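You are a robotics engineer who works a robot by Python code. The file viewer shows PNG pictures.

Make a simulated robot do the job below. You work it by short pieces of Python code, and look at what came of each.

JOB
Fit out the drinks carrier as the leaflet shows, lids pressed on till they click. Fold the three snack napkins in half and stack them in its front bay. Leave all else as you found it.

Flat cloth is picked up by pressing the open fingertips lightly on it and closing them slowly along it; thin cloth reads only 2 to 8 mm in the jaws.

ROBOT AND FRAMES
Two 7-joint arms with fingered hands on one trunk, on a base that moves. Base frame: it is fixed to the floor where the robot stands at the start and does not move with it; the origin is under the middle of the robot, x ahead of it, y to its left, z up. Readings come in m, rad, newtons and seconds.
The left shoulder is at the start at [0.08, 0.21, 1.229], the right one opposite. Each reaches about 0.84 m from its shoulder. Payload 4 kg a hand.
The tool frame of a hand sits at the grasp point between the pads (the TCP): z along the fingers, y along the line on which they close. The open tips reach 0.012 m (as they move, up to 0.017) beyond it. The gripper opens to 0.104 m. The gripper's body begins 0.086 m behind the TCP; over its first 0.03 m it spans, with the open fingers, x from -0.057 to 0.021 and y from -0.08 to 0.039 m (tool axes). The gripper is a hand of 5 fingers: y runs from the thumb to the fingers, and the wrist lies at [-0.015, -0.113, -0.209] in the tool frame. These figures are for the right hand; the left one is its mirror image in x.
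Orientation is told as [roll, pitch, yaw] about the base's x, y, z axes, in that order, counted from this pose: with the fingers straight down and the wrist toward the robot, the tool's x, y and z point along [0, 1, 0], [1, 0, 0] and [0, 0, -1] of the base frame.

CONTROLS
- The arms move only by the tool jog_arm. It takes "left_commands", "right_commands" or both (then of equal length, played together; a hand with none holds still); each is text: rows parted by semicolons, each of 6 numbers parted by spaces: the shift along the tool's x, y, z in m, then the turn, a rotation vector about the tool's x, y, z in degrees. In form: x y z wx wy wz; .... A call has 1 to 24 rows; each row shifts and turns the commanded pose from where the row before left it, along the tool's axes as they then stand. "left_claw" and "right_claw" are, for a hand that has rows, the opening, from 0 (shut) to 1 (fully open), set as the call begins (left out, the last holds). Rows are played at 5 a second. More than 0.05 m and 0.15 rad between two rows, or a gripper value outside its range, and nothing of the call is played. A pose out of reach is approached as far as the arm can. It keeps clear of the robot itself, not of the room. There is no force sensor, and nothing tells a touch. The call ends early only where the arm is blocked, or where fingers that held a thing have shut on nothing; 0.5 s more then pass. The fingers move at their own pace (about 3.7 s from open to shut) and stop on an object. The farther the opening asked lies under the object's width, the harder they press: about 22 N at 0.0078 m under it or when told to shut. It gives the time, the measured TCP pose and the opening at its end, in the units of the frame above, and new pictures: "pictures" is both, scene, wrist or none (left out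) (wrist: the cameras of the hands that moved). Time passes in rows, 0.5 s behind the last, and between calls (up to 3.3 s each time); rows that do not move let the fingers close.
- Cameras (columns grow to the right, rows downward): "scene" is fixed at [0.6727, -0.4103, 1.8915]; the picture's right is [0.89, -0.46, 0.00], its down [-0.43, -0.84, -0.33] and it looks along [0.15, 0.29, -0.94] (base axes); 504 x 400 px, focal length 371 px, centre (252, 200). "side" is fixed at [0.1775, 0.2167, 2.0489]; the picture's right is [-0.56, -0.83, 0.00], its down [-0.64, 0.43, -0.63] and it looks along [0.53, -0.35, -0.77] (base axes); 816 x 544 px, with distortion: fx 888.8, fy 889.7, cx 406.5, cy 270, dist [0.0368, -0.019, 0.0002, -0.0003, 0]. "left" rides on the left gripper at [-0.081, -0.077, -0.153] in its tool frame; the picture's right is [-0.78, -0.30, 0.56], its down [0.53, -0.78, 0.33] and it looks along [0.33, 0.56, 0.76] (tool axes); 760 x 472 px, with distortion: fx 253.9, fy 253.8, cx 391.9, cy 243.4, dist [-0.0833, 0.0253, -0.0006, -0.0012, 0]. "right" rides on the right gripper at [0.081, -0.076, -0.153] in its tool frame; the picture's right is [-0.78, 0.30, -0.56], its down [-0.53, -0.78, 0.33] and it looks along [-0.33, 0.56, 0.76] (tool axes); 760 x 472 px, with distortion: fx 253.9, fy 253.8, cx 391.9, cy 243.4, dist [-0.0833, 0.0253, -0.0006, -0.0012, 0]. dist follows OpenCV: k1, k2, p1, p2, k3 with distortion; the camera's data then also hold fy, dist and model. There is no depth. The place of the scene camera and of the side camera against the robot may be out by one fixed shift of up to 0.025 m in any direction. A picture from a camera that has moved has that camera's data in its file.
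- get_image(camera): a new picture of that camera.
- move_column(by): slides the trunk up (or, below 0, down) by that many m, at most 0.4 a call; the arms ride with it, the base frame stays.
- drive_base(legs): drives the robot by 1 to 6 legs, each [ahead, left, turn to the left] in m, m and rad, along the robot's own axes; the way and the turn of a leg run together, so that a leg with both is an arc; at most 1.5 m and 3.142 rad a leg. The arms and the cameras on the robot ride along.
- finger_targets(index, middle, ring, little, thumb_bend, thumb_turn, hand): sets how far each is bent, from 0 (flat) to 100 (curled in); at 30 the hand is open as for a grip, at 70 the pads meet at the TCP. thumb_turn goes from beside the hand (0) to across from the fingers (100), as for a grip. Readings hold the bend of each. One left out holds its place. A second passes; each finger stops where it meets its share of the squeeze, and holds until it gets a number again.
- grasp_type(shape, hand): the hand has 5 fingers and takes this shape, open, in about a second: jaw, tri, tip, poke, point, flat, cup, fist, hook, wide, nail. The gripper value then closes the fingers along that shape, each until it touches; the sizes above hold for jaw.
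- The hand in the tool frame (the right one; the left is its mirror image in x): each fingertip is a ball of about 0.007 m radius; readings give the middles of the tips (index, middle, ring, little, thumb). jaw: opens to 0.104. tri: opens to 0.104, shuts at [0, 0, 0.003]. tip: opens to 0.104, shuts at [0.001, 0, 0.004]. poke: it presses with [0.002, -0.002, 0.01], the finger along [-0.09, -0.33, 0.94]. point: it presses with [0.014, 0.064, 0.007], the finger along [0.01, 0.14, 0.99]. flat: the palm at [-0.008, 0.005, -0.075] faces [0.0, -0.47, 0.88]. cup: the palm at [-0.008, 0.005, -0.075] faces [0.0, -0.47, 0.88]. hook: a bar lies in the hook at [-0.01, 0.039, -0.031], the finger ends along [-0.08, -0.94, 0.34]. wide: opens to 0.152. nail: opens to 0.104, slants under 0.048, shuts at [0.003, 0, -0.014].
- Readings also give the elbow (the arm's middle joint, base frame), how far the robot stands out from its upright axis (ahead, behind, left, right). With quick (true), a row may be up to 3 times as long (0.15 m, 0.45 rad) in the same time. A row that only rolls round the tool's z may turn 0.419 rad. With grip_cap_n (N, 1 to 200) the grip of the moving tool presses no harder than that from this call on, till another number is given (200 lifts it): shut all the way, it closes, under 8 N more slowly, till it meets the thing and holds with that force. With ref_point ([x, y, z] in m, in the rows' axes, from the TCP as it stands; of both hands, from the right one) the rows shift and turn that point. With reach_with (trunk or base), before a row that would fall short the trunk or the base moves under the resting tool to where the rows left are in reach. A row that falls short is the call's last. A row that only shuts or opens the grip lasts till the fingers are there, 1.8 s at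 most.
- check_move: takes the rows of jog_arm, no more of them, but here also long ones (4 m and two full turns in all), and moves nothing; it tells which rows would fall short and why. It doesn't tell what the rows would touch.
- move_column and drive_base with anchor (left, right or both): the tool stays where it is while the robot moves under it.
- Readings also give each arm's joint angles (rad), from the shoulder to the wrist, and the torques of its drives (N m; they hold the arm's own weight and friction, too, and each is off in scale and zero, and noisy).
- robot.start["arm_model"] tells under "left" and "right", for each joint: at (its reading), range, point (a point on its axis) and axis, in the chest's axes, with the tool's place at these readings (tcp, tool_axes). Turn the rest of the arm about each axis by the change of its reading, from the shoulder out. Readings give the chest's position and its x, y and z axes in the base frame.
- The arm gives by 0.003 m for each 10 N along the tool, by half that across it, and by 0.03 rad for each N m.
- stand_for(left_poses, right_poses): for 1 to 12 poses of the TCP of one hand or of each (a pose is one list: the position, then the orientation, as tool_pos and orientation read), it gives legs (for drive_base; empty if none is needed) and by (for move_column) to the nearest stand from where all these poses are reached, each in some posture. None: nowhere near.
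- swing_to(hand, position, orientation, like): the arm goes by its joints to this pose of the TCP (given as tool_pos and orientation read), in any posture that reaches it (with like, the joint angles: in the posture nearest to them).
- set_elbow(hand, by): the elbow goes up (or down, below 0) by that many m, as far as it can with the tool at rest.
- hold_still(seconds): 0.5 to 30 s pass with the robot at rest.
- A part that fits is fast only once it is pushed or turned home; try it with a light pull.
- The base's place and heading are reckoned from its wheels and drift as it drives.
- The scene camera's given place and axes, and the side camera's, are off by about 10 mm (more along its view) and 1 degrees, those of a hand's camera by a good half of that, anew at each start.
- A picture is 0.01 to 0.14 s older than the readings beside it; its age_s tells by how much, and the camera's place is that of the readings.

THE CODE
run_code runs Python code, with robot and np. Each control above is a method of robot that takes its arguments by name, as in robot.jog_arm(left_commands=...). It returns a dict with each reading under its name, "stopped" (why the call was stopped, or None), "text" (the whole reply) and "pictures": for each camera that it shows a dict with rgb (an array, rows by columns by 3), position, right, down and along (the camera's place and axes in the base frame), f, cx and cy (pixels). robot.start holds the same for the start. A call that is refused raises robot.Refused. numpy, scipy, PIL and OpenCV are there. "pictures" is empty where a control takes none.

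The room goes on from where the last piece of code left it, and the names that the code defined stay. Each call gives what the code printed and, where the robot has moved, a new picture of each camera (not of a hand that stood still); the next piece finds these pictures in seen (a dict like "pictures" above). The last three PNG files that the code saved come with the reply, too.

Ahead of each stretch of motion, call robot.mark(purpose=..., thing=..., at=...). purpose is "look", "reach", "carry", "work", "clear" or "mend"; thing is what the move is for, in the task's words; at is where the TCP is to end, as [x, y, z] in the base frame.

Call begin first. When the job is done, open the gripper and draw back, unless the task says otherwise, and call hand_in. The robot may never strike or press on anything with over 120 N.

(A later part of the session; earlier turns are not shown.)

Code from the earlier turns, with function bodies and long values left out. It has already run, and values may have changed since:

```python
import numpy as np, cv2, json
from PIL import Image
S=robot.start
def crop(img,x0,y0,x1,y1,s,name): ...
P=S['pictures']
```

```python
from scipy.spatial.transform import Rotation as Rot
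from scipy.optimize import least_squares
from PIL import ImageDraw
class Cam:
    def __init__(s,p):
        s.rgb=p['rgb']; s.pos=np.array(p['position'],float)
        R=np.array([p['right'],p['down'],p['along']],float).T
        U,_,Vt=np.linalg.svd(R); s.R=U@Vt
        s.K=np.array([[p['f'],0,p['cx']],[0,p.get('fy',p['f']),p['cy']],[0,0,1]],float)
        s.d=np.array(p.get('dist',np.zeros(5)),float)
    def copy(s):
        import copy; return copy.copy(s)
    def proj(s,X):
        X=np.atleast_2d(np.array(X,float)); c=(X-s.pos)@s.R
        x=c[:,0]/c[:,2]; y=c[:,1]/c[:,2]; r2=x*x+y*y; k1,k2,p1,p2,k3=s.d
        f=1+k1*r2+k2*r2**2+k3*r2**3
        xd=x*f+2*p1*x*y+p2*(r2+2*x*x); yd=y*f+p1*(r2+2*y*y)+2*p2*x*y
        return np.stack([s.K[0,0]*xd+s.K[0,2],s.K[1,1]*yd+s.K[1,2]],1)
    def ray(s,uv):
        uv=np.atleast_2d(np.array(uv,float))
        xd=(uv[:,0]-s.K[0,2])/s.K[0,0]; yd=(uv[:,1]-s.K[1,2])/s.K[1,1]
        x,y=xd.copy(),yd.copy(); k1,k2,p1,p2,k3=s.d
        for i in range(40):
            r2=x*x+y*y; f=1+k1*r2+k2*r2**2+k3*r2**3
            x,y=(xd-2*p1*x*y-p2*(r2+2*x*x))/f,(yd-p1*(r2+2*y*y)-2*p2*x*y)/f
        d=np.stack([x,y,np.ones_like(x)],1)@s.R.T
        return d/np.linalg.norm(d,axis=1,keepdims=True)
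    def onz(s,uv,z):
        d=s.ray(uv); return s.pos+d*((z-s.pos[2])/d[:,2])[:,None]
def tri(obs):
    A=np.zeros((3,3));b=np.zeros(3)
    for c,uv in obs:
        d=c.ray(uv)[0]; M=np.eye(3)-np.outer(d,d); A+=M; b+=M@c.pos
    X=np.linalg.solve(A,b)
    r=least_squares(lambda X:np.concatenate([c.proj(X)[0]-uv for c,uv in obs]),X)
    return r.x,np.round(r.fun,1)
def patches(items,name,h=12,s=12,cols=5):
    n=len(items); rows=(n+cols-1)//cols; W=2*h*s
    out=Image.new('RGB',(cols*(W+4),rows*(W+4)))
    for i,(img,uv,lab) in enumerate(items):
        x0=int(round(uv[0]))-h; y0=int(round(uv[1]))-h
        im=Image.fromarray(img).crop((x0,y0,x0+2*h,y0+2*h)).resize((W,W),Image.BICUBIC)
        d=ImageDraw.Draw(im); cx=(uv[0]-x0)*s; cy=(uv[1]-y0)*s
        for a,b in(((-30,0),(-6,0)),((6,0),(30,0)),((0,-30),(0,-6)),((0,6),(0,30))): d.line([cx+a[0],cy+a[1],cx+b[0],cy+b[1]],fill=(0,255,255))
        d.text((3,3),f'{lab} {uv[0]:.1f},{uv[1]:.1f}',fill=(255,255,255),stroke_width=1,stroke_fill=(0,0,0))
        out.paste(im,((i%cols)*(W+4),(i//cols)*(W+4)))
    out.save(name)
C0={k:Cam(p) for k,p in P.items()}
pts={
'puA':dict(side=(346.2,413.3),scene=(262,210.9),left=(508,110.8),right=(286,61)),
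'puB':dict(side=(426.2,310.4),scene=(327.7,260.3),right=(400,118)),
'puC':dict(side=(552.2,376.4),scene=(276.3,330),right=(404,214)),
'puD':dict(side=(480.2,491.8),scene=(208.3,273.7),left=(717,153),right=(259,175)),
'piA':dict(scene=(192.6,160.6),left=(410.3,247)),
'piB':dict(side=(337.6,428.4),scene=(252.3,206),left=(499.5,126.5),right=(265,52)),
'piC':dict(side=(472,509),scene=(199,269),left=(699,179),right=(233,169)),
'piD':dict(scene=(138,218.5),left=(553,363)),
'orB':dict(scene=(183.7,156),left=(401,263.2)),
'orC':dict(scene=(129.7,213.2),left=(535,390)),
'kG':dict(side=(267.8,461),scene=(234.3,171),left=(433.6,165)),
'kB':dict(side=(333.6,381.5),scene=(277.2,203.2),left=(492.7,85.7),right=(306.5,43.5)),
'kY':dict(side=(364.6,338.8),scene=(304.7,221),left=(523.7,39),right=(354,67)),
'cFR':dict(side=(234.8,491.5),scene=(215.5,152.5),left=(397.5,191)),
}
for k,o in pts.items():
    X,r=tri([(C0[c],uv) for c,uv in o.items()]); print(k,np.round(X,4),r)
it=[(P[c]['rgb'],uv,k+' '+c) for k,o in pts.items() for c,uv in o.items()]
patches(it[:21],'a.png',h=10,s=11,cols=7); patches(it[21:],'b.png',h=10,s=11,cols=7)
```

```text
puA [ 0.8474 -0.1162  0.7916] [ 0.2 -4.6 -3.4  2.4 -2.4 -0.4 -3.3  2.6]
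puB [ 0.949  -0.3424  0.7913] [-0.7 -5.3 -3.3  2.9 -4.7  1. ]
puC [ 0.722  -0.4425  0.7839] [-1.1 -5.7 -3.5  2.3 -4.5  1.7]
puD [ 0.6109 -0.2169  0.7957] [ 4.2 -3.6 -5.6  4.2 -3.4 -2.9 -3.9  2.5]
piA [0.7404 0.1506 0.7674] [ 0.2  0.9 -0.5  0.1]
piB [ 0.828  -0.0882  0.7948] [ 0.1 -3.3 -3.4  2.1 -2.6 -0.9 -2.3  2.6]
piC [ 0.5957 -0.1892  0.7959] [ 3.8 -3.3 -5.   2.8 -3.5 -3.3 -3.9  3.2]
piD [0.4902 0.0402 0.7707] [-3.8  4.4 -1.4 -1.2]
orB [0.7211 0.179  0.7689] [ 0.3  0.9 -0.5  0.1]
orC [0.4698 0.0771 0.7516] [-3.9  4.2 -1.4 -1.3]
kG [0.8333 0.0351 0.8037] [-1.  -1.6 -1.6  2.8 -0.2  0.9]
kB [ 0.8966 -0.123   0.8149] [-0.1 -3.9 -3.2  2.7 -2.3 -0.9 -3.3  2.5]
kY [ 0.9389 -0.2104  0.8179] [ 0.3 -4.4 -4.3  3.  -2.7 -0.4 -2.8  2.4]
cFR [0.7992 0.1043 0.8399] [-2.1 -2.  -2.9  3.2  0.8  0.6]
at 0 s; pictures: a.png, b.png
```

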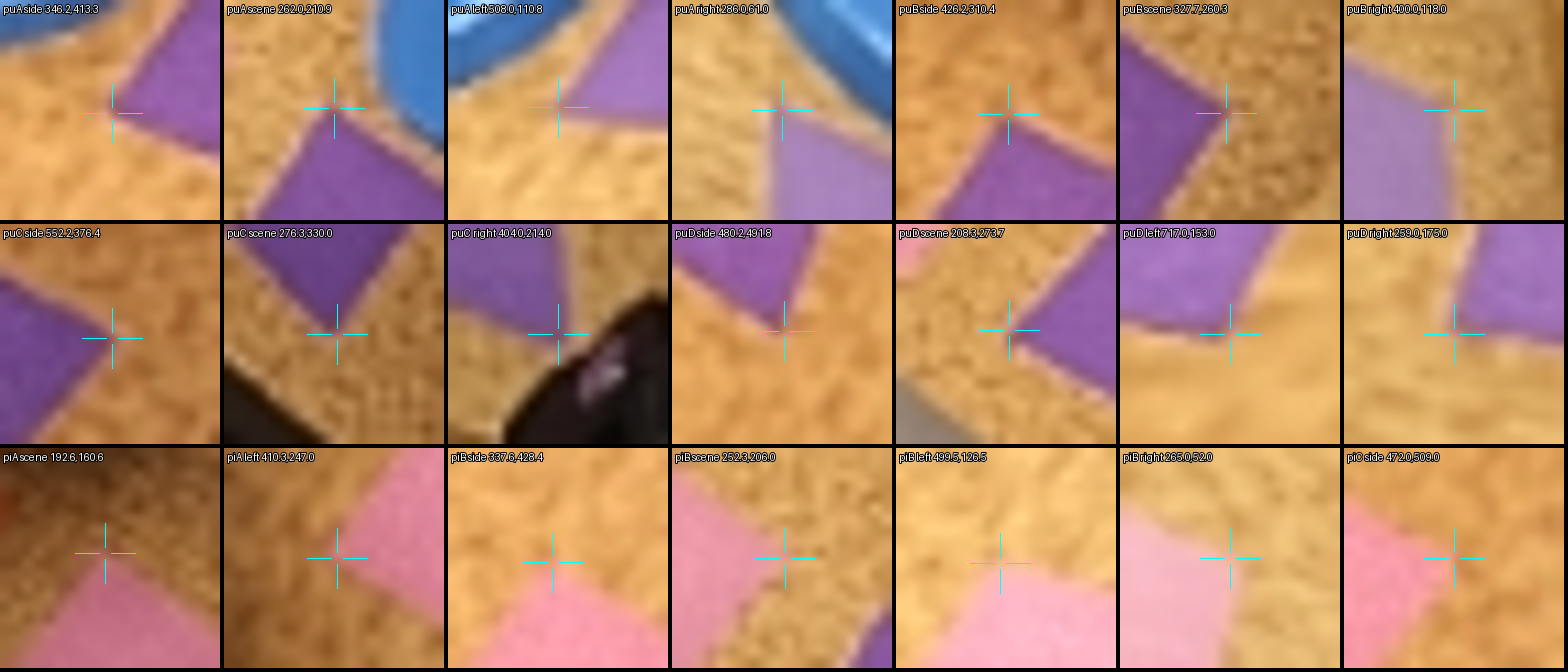

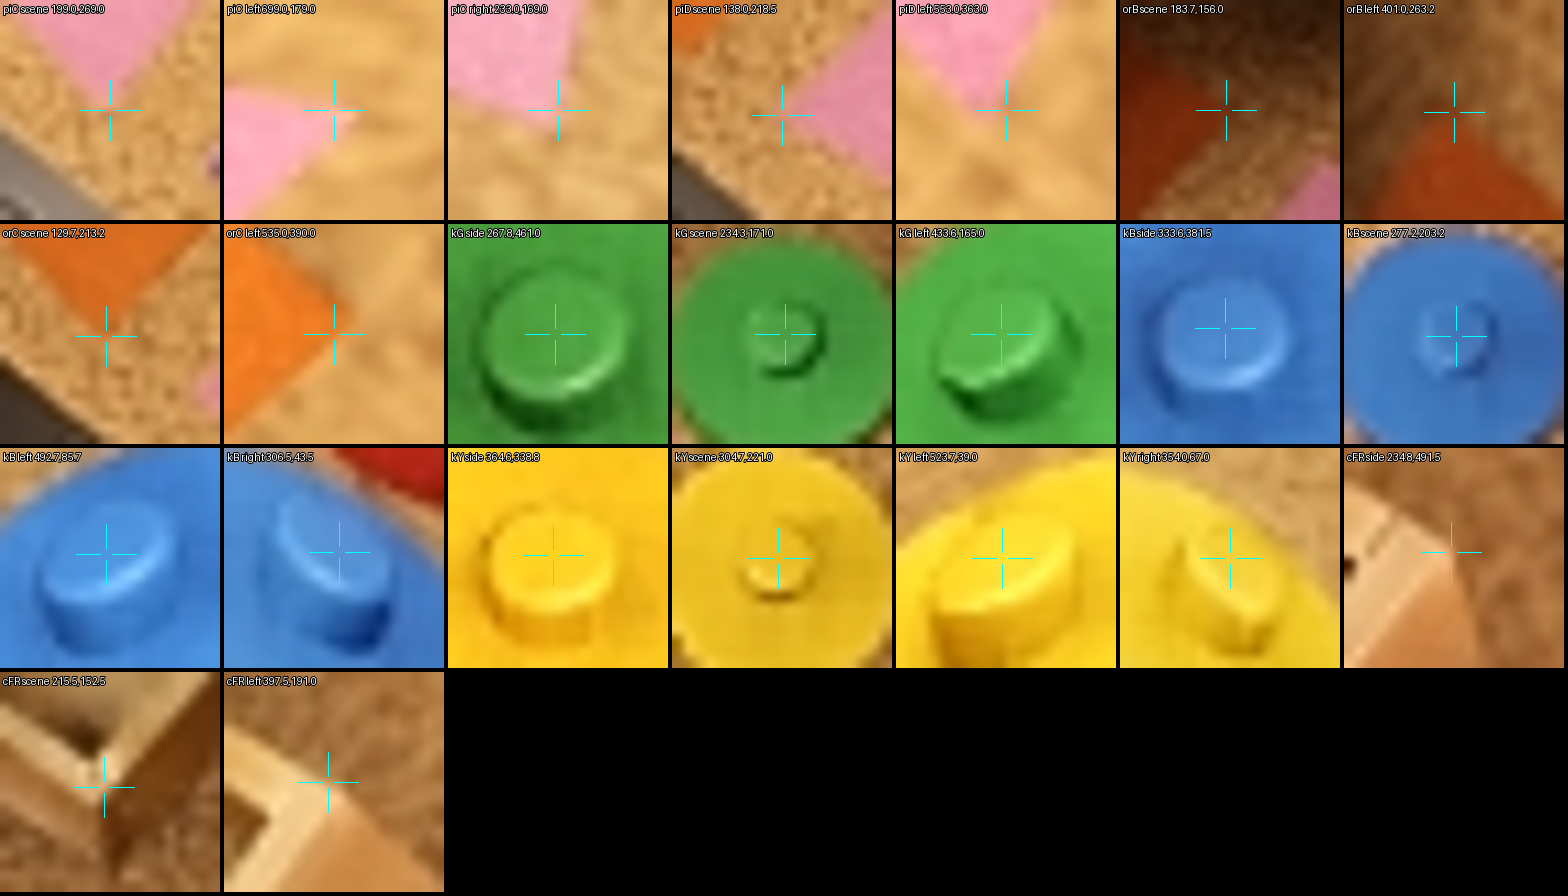

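```python
R0=np.array([[0,1,0],[1,0,0],[0,0,-1]],float).T
def ori2R(o): return Rot.from_euler('xyz',o).as_matrix()@R0
def R2ori(R): return Rot.from_matrix(R@R0.T).as_euler('xyz')
def pose(r,h): return np.array(r[h+'_tool_pos'],float),ori2R(r[h+'_orientation'])
def tips(r,h):
    p,R=pose(r,h); return p+np.array(r[h+'_fingertips'])@R.T
for h in('left','right'):
    p,R=pose(S,h); c=C0[h]; print(h,np.round(R.T@(c.pos-p),4),np.round(R.T@c.R,4).T)
def view(cam,box,s,name=None,pts=(),lines=(),circ=(),grid=None,gain=1,gamma=1):
    x0,y0,x1,y1=box
    img=cam.rgb
    if gain!=1 or gamma!=1: img=(np.clip(img/255.*gain,0,1)**gamma*255).astype(np.uint8)
    im=Image.fromarray(img).crop(box).resize((int((x1-x0)*s),int((y1-y0)*s)),Image.BICUBIC); d=ImageDraw.Draw(im)
    f=lambda X:(cam.proj(X)-[x0,y0])*s
    for X in pts:
        u,v=f(X)[0]; d.line([u-5,v,u+5,v],fill=(0,255,255)); d.line([u,v-5,u,v+5],fill=(0,255,255))
    for L in lines:
        L=np.array(L,float); Q=np.concatenate([np.linspace(L[i],L[i+1],8) for i in range(len(L)-1)]); d.line([tuple(q) for q in f(Q)],fill=(0,255,255))
    for X,r in circ:
        u,v=f(X)[0]; rr=r*cam.K[0,0]/((np.array(X)-cam.pos)@cam.R[:,2])*s; d.ellipse([u-rr,v-rr,u+rr,v+rr],outline=(0,255,0))
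    if grid:
        for x in range((x0//grid+1)*grid,x1,grid): d.line([(x-x0)*s,0,(x-x0)*s,8],fill=(255,255,255)); d.text(((x-x0)*s+2,8),str(x),fill=(255,255,255),stroke_width=1,stroke_fill=(0,0,0))
        for y in range((y0//grid+1)*grid,y1,grid): d.line([0,(y-y0)*s,8,(y-y0)*s],fill=(255,255,255)); d.text((10,(y-y0)*s-5),str(y),fill=(255,255,255),stroke_width=1,stroke_fill=(0,0,0))
    if name: im.save(name)
    return im
def tile(ims,name,cols=2):
    w=max(i.width for i in ims)+4;h=max(i.height for i in ims)+4
    o=Image.new('RGB',(w*cols,h*((len(ims)+cols-1)//cols)))
    for k,i in enumerate(ims): o.paste(i,((k%cols)*w,(k//cols)*h))
    o.save(name)
cl=[(t,.007) for t in tips(S,'left')]; cr=[(t,.007) for t in tips(S,'right')]
tile([view(C0['left'],(300,180,460,410),4,circ=cl,gamma=.6,grid=20),view(C0['right'],(330,180,490,410),4,circ=cr,gamma=.6,grid=20)],'a.png')
tile([view(C0['scene'],(95,120,175,190),9,circ=cl,gamma=.6,grid=10),view(C0['scene'],(150,320,230,390),9,circ=cr,gamma=.6,grid=10),view(C0['side'],(590,370,690,460),7,circ=cr,gamma=.6,grid=10),view(C0['side'],(230,454,330,544),7,circ=cl,gamma=.6,grid=10)],'b.png')
```

```text
left [-0.0812 -0.0766 -0.1525] [[-0.7764 -0.2949  0.557 ]
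 [ 0.5337 -0.7776  0.3323]
 [ 0.3352  0.5553  0.7611]]
right [ 0.0811 -0.0776 -0.1526] [[-0.7771  0.2965 -0.5551]
 [-0.5348 -0.7762  0.3341]
 [-0.3318  0.5565  0.7617]]
at 0 s; pictures: a.png, b.png
```

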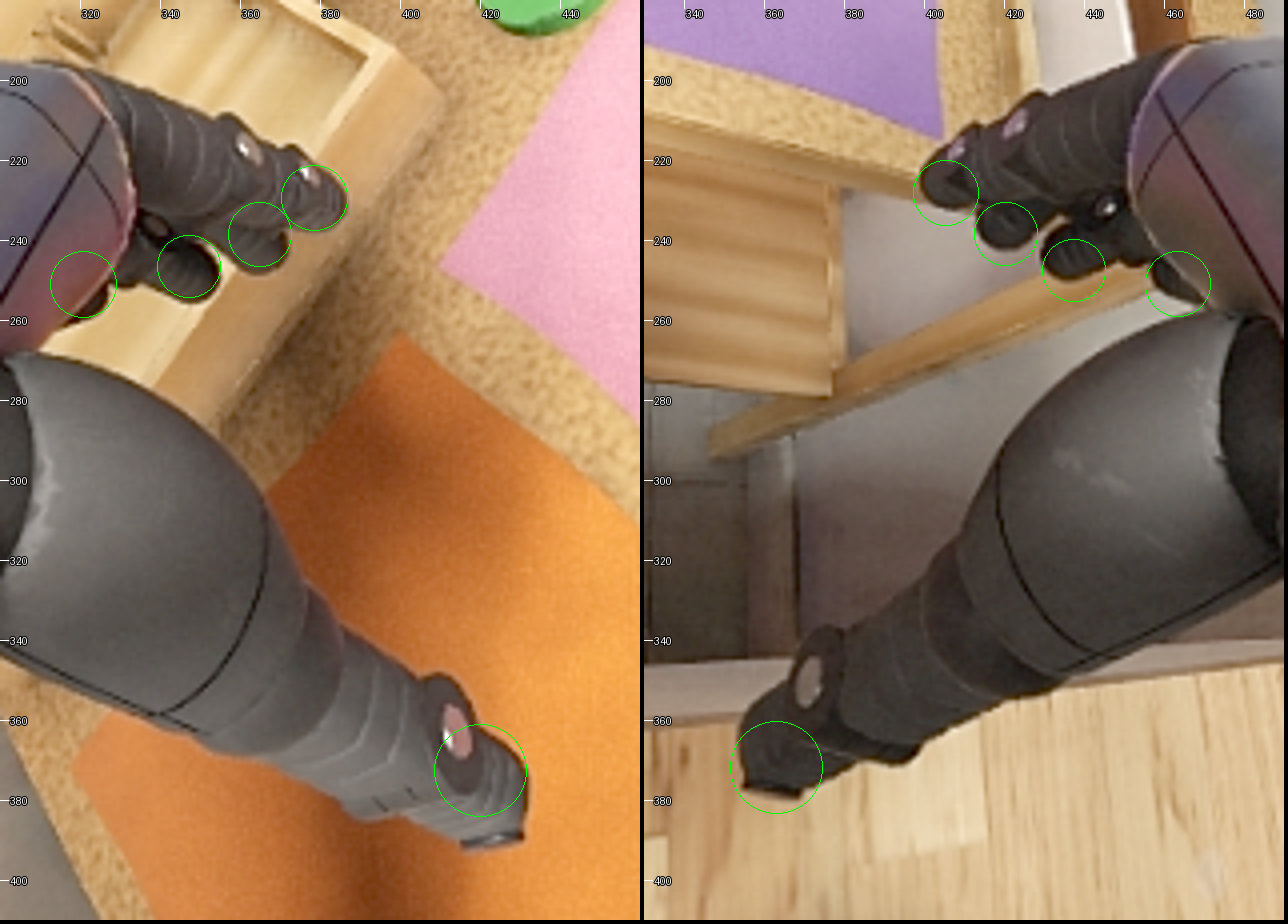

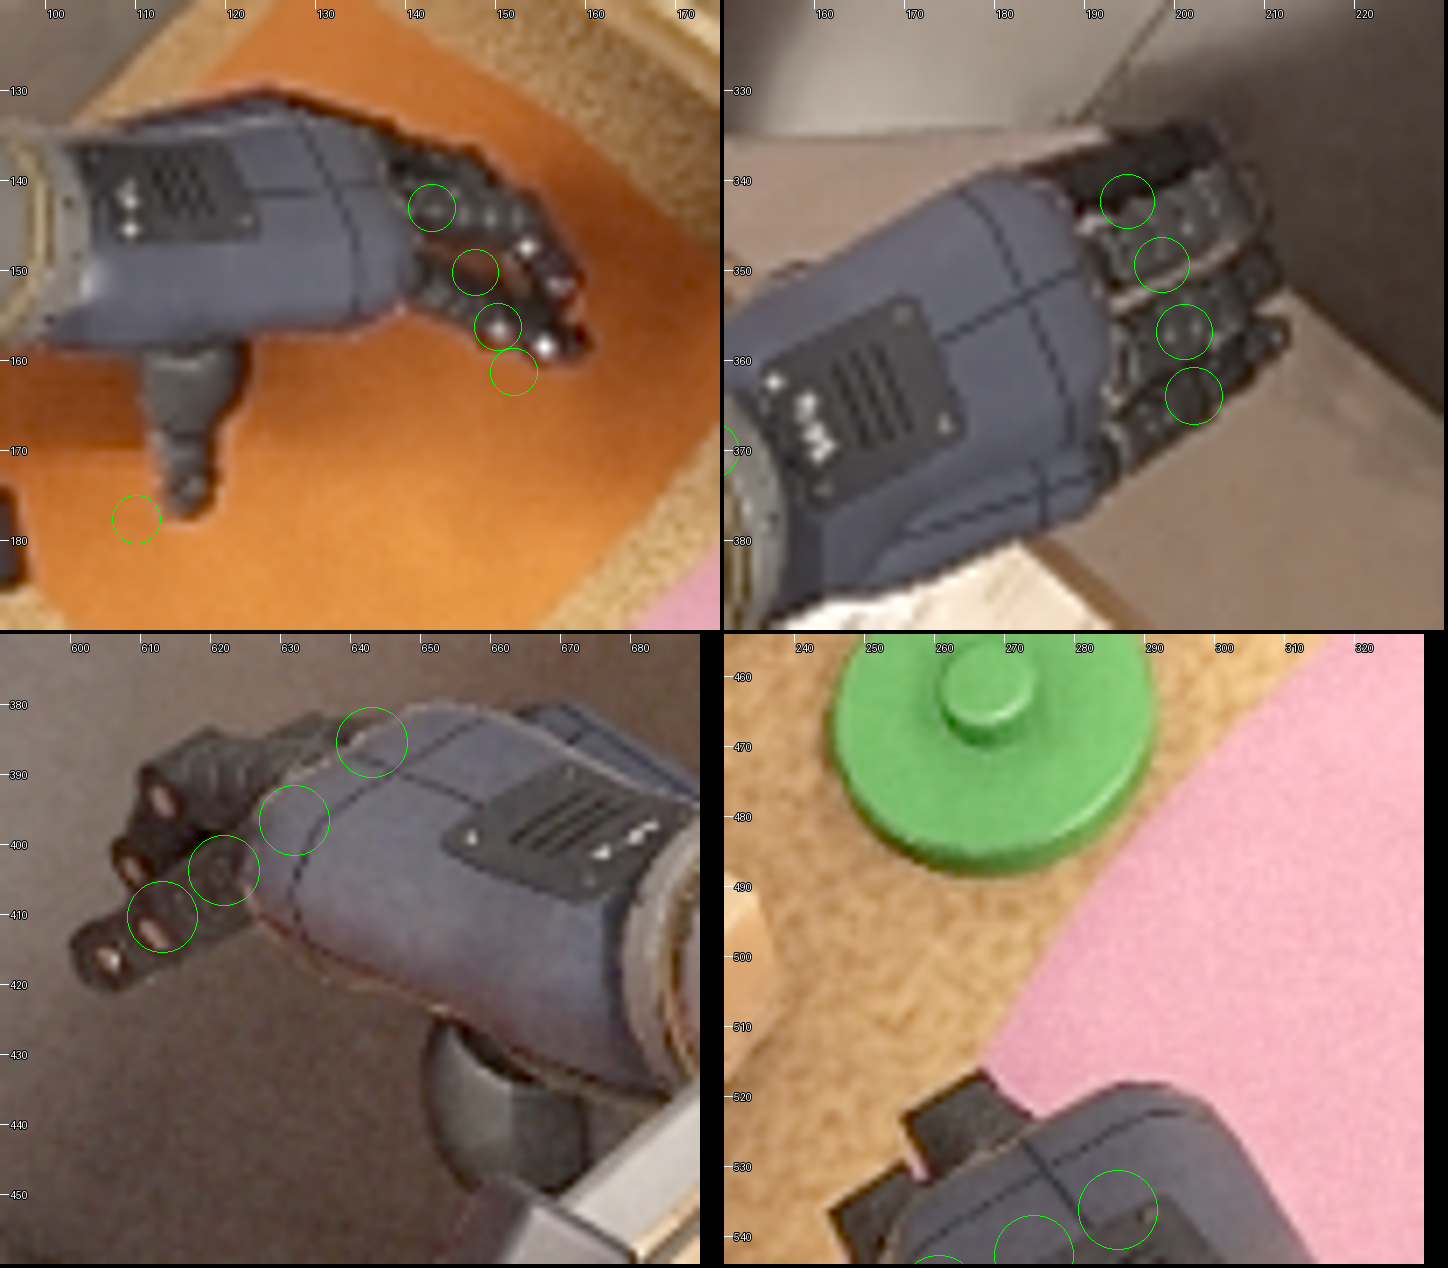

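```python
pts={
'puA':dict(side=(346.2,413.3),scene=(262,210.9),left=(508,111.5),right=(285.3,60.7)),
'puB':dict(side=(426.2,310.4),scene=(328,260.3),right=(399.5,117.7)),
'puC':dict(side=(552.2,376.4),scene=(276.3,330),right=(404.8,214.8)),
'puD':dict(side=(480.2,492),scene=(208.3,274.2),left=(716.5,154),right=(258.5,175)),
'piA':dict(scene=(192.6,160.6),left=(410,246.7),side=(266.3,514.3)),
'piB':dict(side=(337.6,428.4),scene=(252.3,206),left=(499.5,126.5),right=(266,52)),
'piC':dict(side=(472,509),scene=(199,269),left=(700.8,179),right=(232.5,171)),
'piD':dict(scene=(138,218.5),left=(552.2,364.5)),
'orB':dict(scene=(183.3,155.7),left=(401,263.8)),
'orC':dict(scene=(129.7,213.2),left=(536.3,389)),
'orA':dict(scene=(130.3,115.7),left=(318,370)),
'kG':dict(side=(267.8,461),scene=(234.3,171),left=(433.6,165)),
'kB':dict(side=(333.5,382),scene=(277.2,203.2),left=(492.7,85.7),right=(306,43)),
'kY':dict(side=(364.6,338.8),scene=(304.7,221),left=(523.8,39.3),right=(354,67.3)),
'cFR':dict(side=(234.8,491.5),scene=(215.7,153.5),left=(398.5,191.6)),
'dotG':dict(side=(31.3,456.9),left=(275,186)),
'dotB':dict(side=(74.3,413.3),left=(296.8,154)),
'cBRtop':dict(side=(91,382),left=(303,130.5)),
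'leafBL':dict(side=(162.6,352.3),left=(215,23),scene=(226.3,83)),
}
del pts['orA']
# general BA store
VIEWS={}   # name -> (camname, raw Cam, toolpose or None)
def addview(name,cn,pic,r=None):
    VIEWS[name]=(cn,Cam(pic),pose(r,cn) if cn in('left','right') else None)
for k in P: addview(k,k,P[k],S)
CORR={k:np.zeros(6) for k in P}
def corrected(c,x):
    c=c.copy(); c.pos=c.pos+c.R@x[:3]; c.R=c.R@Rot.from_rotvec(x[3:]).as_matrix(); return c
def V(name): cn,c,_=VIEWS[name]; return corrected(c,CORR[cn])
tl,tr=tips(S,'left'),tips(S,'right')
KNOWN=[('left',tl[0],(378.8,230.3),1.5),('left',tl[1],(364,241),1.5),('left',tl[2],(347,248.3),1.5),('left',tl[4],(420.5,376.5),2.5),
('right',tr[0],(405.8,224.5),1.5),('right',tr[1],(420,235),1.5),('right',tr[2],(436.2,243),1.5),('right',tr[4],(364,367),2.5),
('scene',tl[0],(158,158),1.),('scene',tl[4],(116,174.3),1.),('scene',tr[3],(210,357),1.5),('side',tr[0],(604.5,416),1.5)]
ONTAB={k for k in pts if k[:2] in('pu','pi','or')}
def BA(verbose=True):
    global ZT,XP
    names=list(pts); cams=list(CORR)
    X0=[tri([(V(c),uv) for c,uv in pts[k].items()])[0] for k in names]
    x0=np.concatenate([CORR[c] for c in cams]+X0+[[.78]])
    def f(x):
        cc={c:x[6*i:6*i+6] for i,c in enumerate(cams)}; vs={n:corrected(v[1],cc[v[0]]) for n,v in VIEWS.items()}
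        X=x[24:-1].reshape(-1,3); r=[]
        for k,Xk in zip(names,X):
            for c,uv in pts[k].items(): r+=list((vs[c].proj(Xk)[0]-uv)/.6)
            if k in ONTAB: r.append((Xk[2]-x[-1])/.001)
        for c,Xk,uv,sg in KNOWN: r+=list((vs[c].proj(Xk)[0]-uv)/sg)
        for c in cams:
            s=(.005,.009) if c in('left','right') else (.02,.017)
            r+=list(cc[c][:3]/s[0])+list(cc[c][3:]/s[1])
        return np.array(r)
    o=least_squares(f,x0,loss='soft_l1',x_scale=.01); x=o.x
    for i,c in enumerate(cams): CORR[c]=x[6*i:6*i+6]
    ZT=x[-1]; XP=dict(zip(names,x[24:-1].reshape(-1,3)))
    cov=np.linalg.inv(o.jac.T@o.jac); sd=np.sqrt(np.diag(cov))
    if verbose:
        for i,c in enumerate(cams): print(c,np.round(CORR[c][:3]*1000,1),np.round(np.degrees(CORR[c][3:]),2))
        print('ZT',ZT,sd[-1])
        for i,k in enumerate(names): print(k,np.round(XP[k],4),np.round(sd[24+3*i:27+3*i]*1000,1),np.round(np.concatenate([V(c).proj(XP[k])[0]-uv for c,uv in pts[k].items()]),1))
        print([np.round(V(c).proj(Xk)[0]-uv,1) for c,Xk,uv,sg in KNOWN])
BA()
```

```text
scene [-9.9  1.6 -8.4] [-0.52 -0.2   0.42]
right [ 0.4  2.1 -3.4] [-0.34 -0.14 -0.27]
left [-2.  -0.5  0.9] [ 0.36  0.62 -0.6 ]
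side [  3.2   3.7 -24.2] [ 0.61  0.09 -0.56]
ZT 0.8000657570221152 0.0030839319169465003
puA [ 0.8405 -0.1198  0.7994] [3.2 1.4 3.3] [ 0.2 -0.4 -0.3 -0.4  0.2 -0.1 -0.2 -0.2]
puB [ 0.942  -0.3477  0.8   ] [4.1 2.  3.2] [ 0.2  0.1  0.3  0.  -0.1 -0.2]
puC [ 0.711  -0.4464  0.8   ] [2.7 2.2 3.2] [-0.4 -0.2 -0.4  0.   0.1  0.3]
puD [ 0.6088 -0.2195  0.7997] [1.8 1.2 3.1] [-0.2 -0.2 -0.3  0.2  0.  -0.2 -0.2  0.1]
piA [0.7213 0.1304 0.801 ] [3.4 3.9 3.4] [  0.3   0.8   1.6  -1.3 -25.3  40.1]
piB [ 0.823  -0.0929  0.8006] [3.1 1.4 3.2] [ 0.1  0.   0.4 -0.4 -0.1  0.  -0.2  0.4]
piC [ 0.5926 -0.1929  0.8   ] [1.7 1.2 3.1] [ 0.3 -0.   0.1 -0.1  0.   0.3  0.1 -0.3]
piD [0.4905 0.0351 0.8   ] [1.5 1.4 3.2] [-0.3 -0.1  0.  -0.1]
orB [0.7025 0.1611 0.8002] [2.6 2.6 3.2] [ 0.4  0.6 -0.2  0.2]
orC [0.4744 0.063  0.8   ] [1.5 1.6 3.2] [-0.2 -0.1  0.  -0.1]
kG [0.8233 0.0304 0.819 ] [3.3 1.7 3.8] [ 0.4  0.   0.3 -0.2 -0.3  0.2]
kB [ 0.8905 -0.1264  0.8213] [3.5 1.4 3.4] [ 0.1 -0.   0.1 -0.3  0.  -0.1 -0.2  0.1]
kY [ 0.9351 -0.2144  0.8232] [3.8 1.6 3.5] [ 0.1  0.1 -0.2 -0.2 -0.2  0.1  0.6  0. ]
cFR [0.7917 0.0986 0.8486] [3.2 1.9 3.6] [-0.2 -0.7 -0.5  0.1  0.2  0.4]
dotG [0.9641 0.322  0.9142] [3.9 3.3 3.8] [ 0.  -0.  -0.   0.1]
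dotB [0.9993 0.2467 0.9143] [4.2 2.9 3.8] [-0.   0.   0.  -0.1]
cBRtop [1.0275 0.207  0.9281] [4.3 2.7 3.8] [-0.1  0.1  0.1 -0.2]
leafBL [0.8639 0.1192 1.1334] [2.9 1.8 2.2] [ 0.1  0.1 -0.1  0.   0.3 -0.1]
[array([-0.5,  1.1]), array([ 0.4, -0.5]), array([-0.6,  0.1]), array([-1.1, -0.4]), array([-0.1,  0.1]), array([ 0.5, -0.1]), array([0.9, 1. ]), array([-0.8, -2.7]), array([-0.4,  0.3]), array([0.3, 0.6]), array([-0.2,  0.9]), array([-0.1,  0.7])]
at 0 s; pictures: none, as the robot has not moved
```

```python
del pts['piA']['side']
BA(False); print(ZT,XP['piA'])
sc=V('scene'); sd=V('side')
# table edges
for nm,uv in dict(FL=(66,171),FR=(364,400),BR=(462,233)).items(): print(nm,sc.onz(uv,ZT))
print('side FR',sd.onz((628.5,271.5),ZT),'edge',sd.onz([(480,520),(580,352)],ZT), 'back', sd.onz([(153,377),(114,416),(376,160)],ZT))
TH=np.radians(24)
def setT(th):
    global TH,U,Vv,RT
    TH=th;U=np.array([np.cos(th),np.sin(th),0]);Vv=np.array([-np.sin(th),np.cos(th),0]);RT=np.array([U,Vv,[0,0,1]]).T
setT(TH)
def T2B(p): return np.array(p,float)@RT.T
def B2T(p): return np.array(p,float)@RT
def ortho(cam,z,ur,vr,res=.001,name=None,grid=.1,marks=(),gamma=1):
    us=np.arange(ur[1],ur[0],-res)-res/2; vs=np.arange(vr[1],vr[0],-res)-res/2
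    UU,VV=np.meshgrid(us,vs,indexing='ij'); X=T2B(np.stack([UU.ravel(),VV.ravel(),np.full(UU.size,z)],1))
    q=cam.proj(X)-.5; c=(X-cam.pos)@cam.R; q[(c[:,2]<0.01)|(np.hypot(c[:,0],c[:,1])>2.2*c[:,2])]=-100
    im=cv2.remap(cam.rgb,q[:,0].reshape(UU.shape).astype('f4'),q[:,1].reshape(UU.shape).astype('f4'),cv2.INTER_CUBIC)
    if gamma!=1: im=((im/255.)**gamma*255).astype('u1')
    im=Image.fromarray(im); d=ImageDraw.Draw(im,'RGBA')
    if grid:
        for u in np.arange(np.ceil(ur[0]/grid)*grid,ur[1],grid): y=(ur[1]-u)/res; d.line([0,y,im.width,y],fill=(255,255,255,70)); d.text((2,y),f'{u:.2f}',fill=(255,255,255),stroke_width=1,stroke_fill=(0,0,0))
        for v in np.arange(np.ceil(vr[0]/grid)*grid,vr[1],grid): x=(vr[1]-v)/res; d.line([x,0,x,im.height],fill=(255,255,255,70)); d.text((x,2),f'{v:.2f}',fill=(255,255,255),stroke_width=1,stroke_fill=(0,0,0))
    for m in marks:
        x=(vr[1]-m[1])/res;y=(ur[1]-m[0])/res; d.line([x-6,y,x+6,y],fill=(0,255,255)); d.line([x,y-6,x,y+6],fill=(0,255,255))
    if name: im.save(name)
    return im
ortho(sc,ZT,(-.3,1.2),(-1.15,.5),.0012,'a.png')
ortho(sd,ZT,(-.1,1.2),(-1.15,.3),.0011,'b.png')
for k in XP: print(k,np.round(B2T(XP[k]),3))
```

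```text
0.7986771741991244 [0.72222294 0.13537668 0.79872969]
FL [[0.34441977 0.29231224 0.79867717]]
FR [[ 0.8328386  -0.70641136  0.79867717]]
BR [[ 1.34385853 -0.46440646  0.79867717]]
side FR [[ 0.81205241 -0.71191174  0.79867717]] edge [[ 0.57274696 -0.19245006  0.79867717]
 [ 0.7231923  -0.51825242  0.79867717]] back [[ 1.07836236  0.1150464   0.79867717]
 [ 1.04303632  0.19715749  0.79867717]
 [ 1.32213628 -0.48050515  0.79867717]]
puA [ 0.72  -0.451  0.798]
puB [ 0.72  -0.701  0.799]
puC [ 0.468 -0.697  0.799]
puD [ 0.467 -0.448  0.798]
piA [ 0.715 -0.17   0.799]
piB [ 0.714 -0.42   0.799]
piC [ 0.463 -0.417  0.799]
piD [ 0.462 -0.167  0.799]
orB [ 0.709 -0.138  0.799]
orC [ 0.459 -0.135  0.799]
kG [ 0.764 -0.307  0.819]
kB [ 0.762 -0.478  0.82 ]
kY [ 0.767 -0.576  0.822]
cFR [ 0.762 -0.232  0.85 ]
dotG [ 1.01  -0.098  0.916]
dotB [ 1.011 -0.181  0.916]
cBRtop [ 1.021 -0.229  0.929]
leafBL [ 0.837 -0.243  1.134]
at 0 s; pictures: a.png, b.png
```

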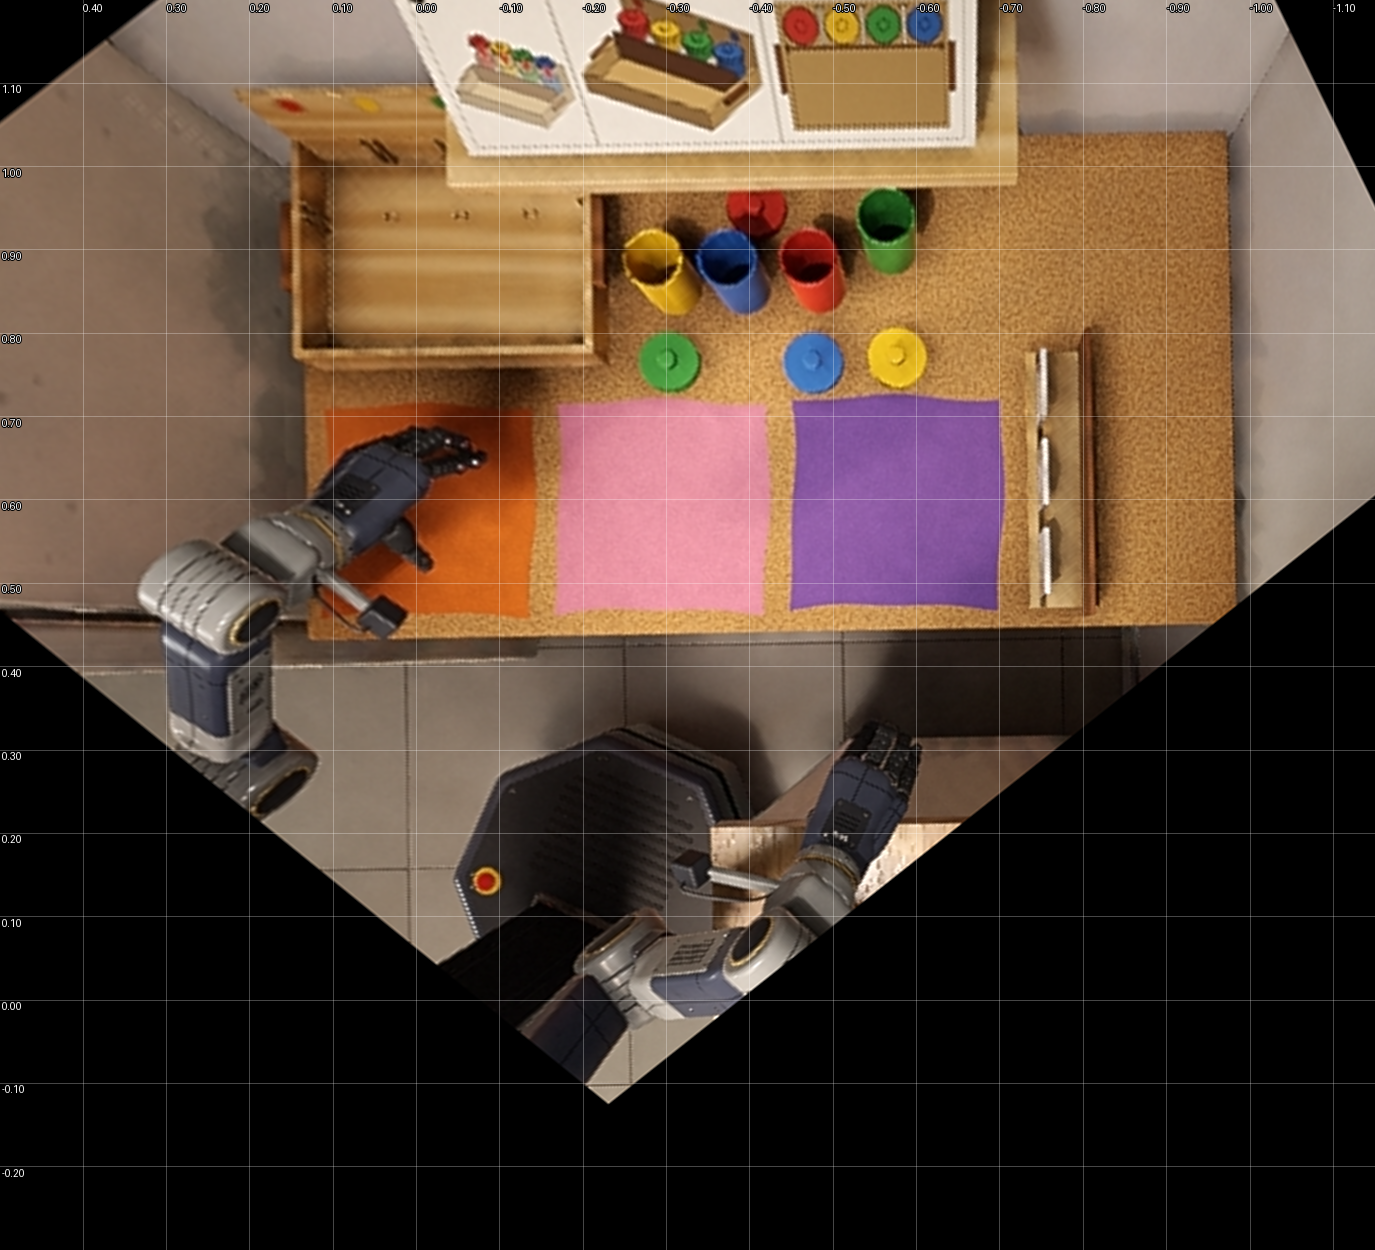

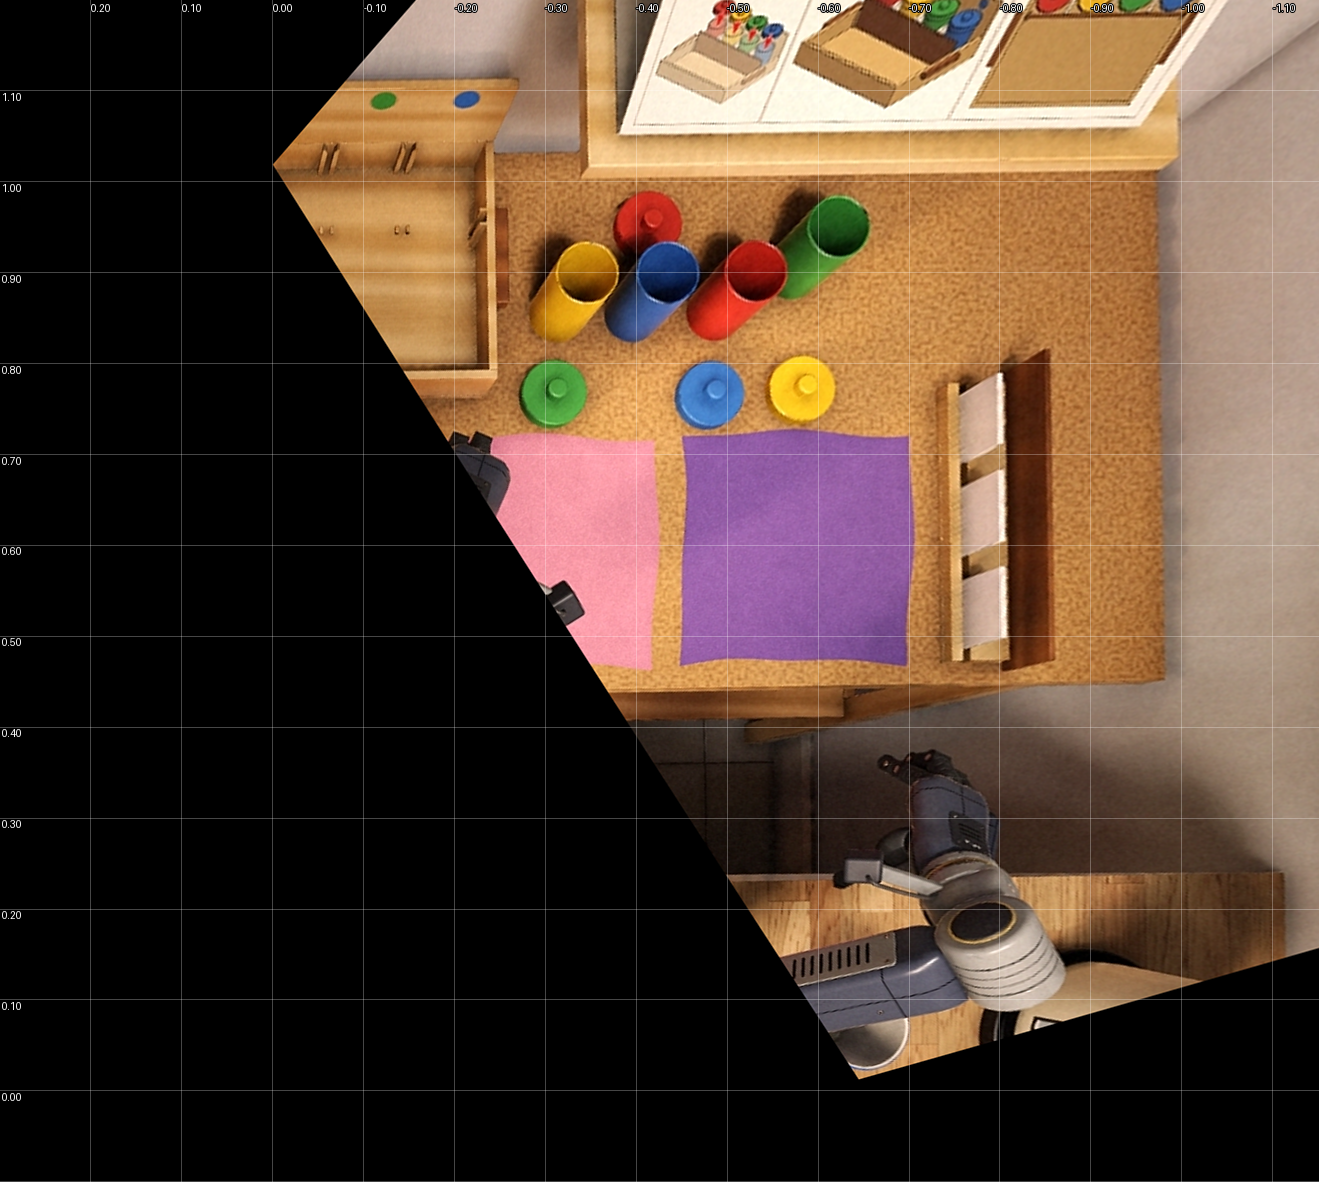

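```python
view(V('right'),(0,0,760,472),2,'a.png',grid=50,gamma=.7)
view(V('left'),(0,0,760,472),2,'b.png',grid=50,gamma=.7)
view(V('scene'),(0,100,330,400),4.5,'c.png',grid=20,gamma=.6)
```

```text
at 0 s; pictures: a.png, b.png, c.png
```

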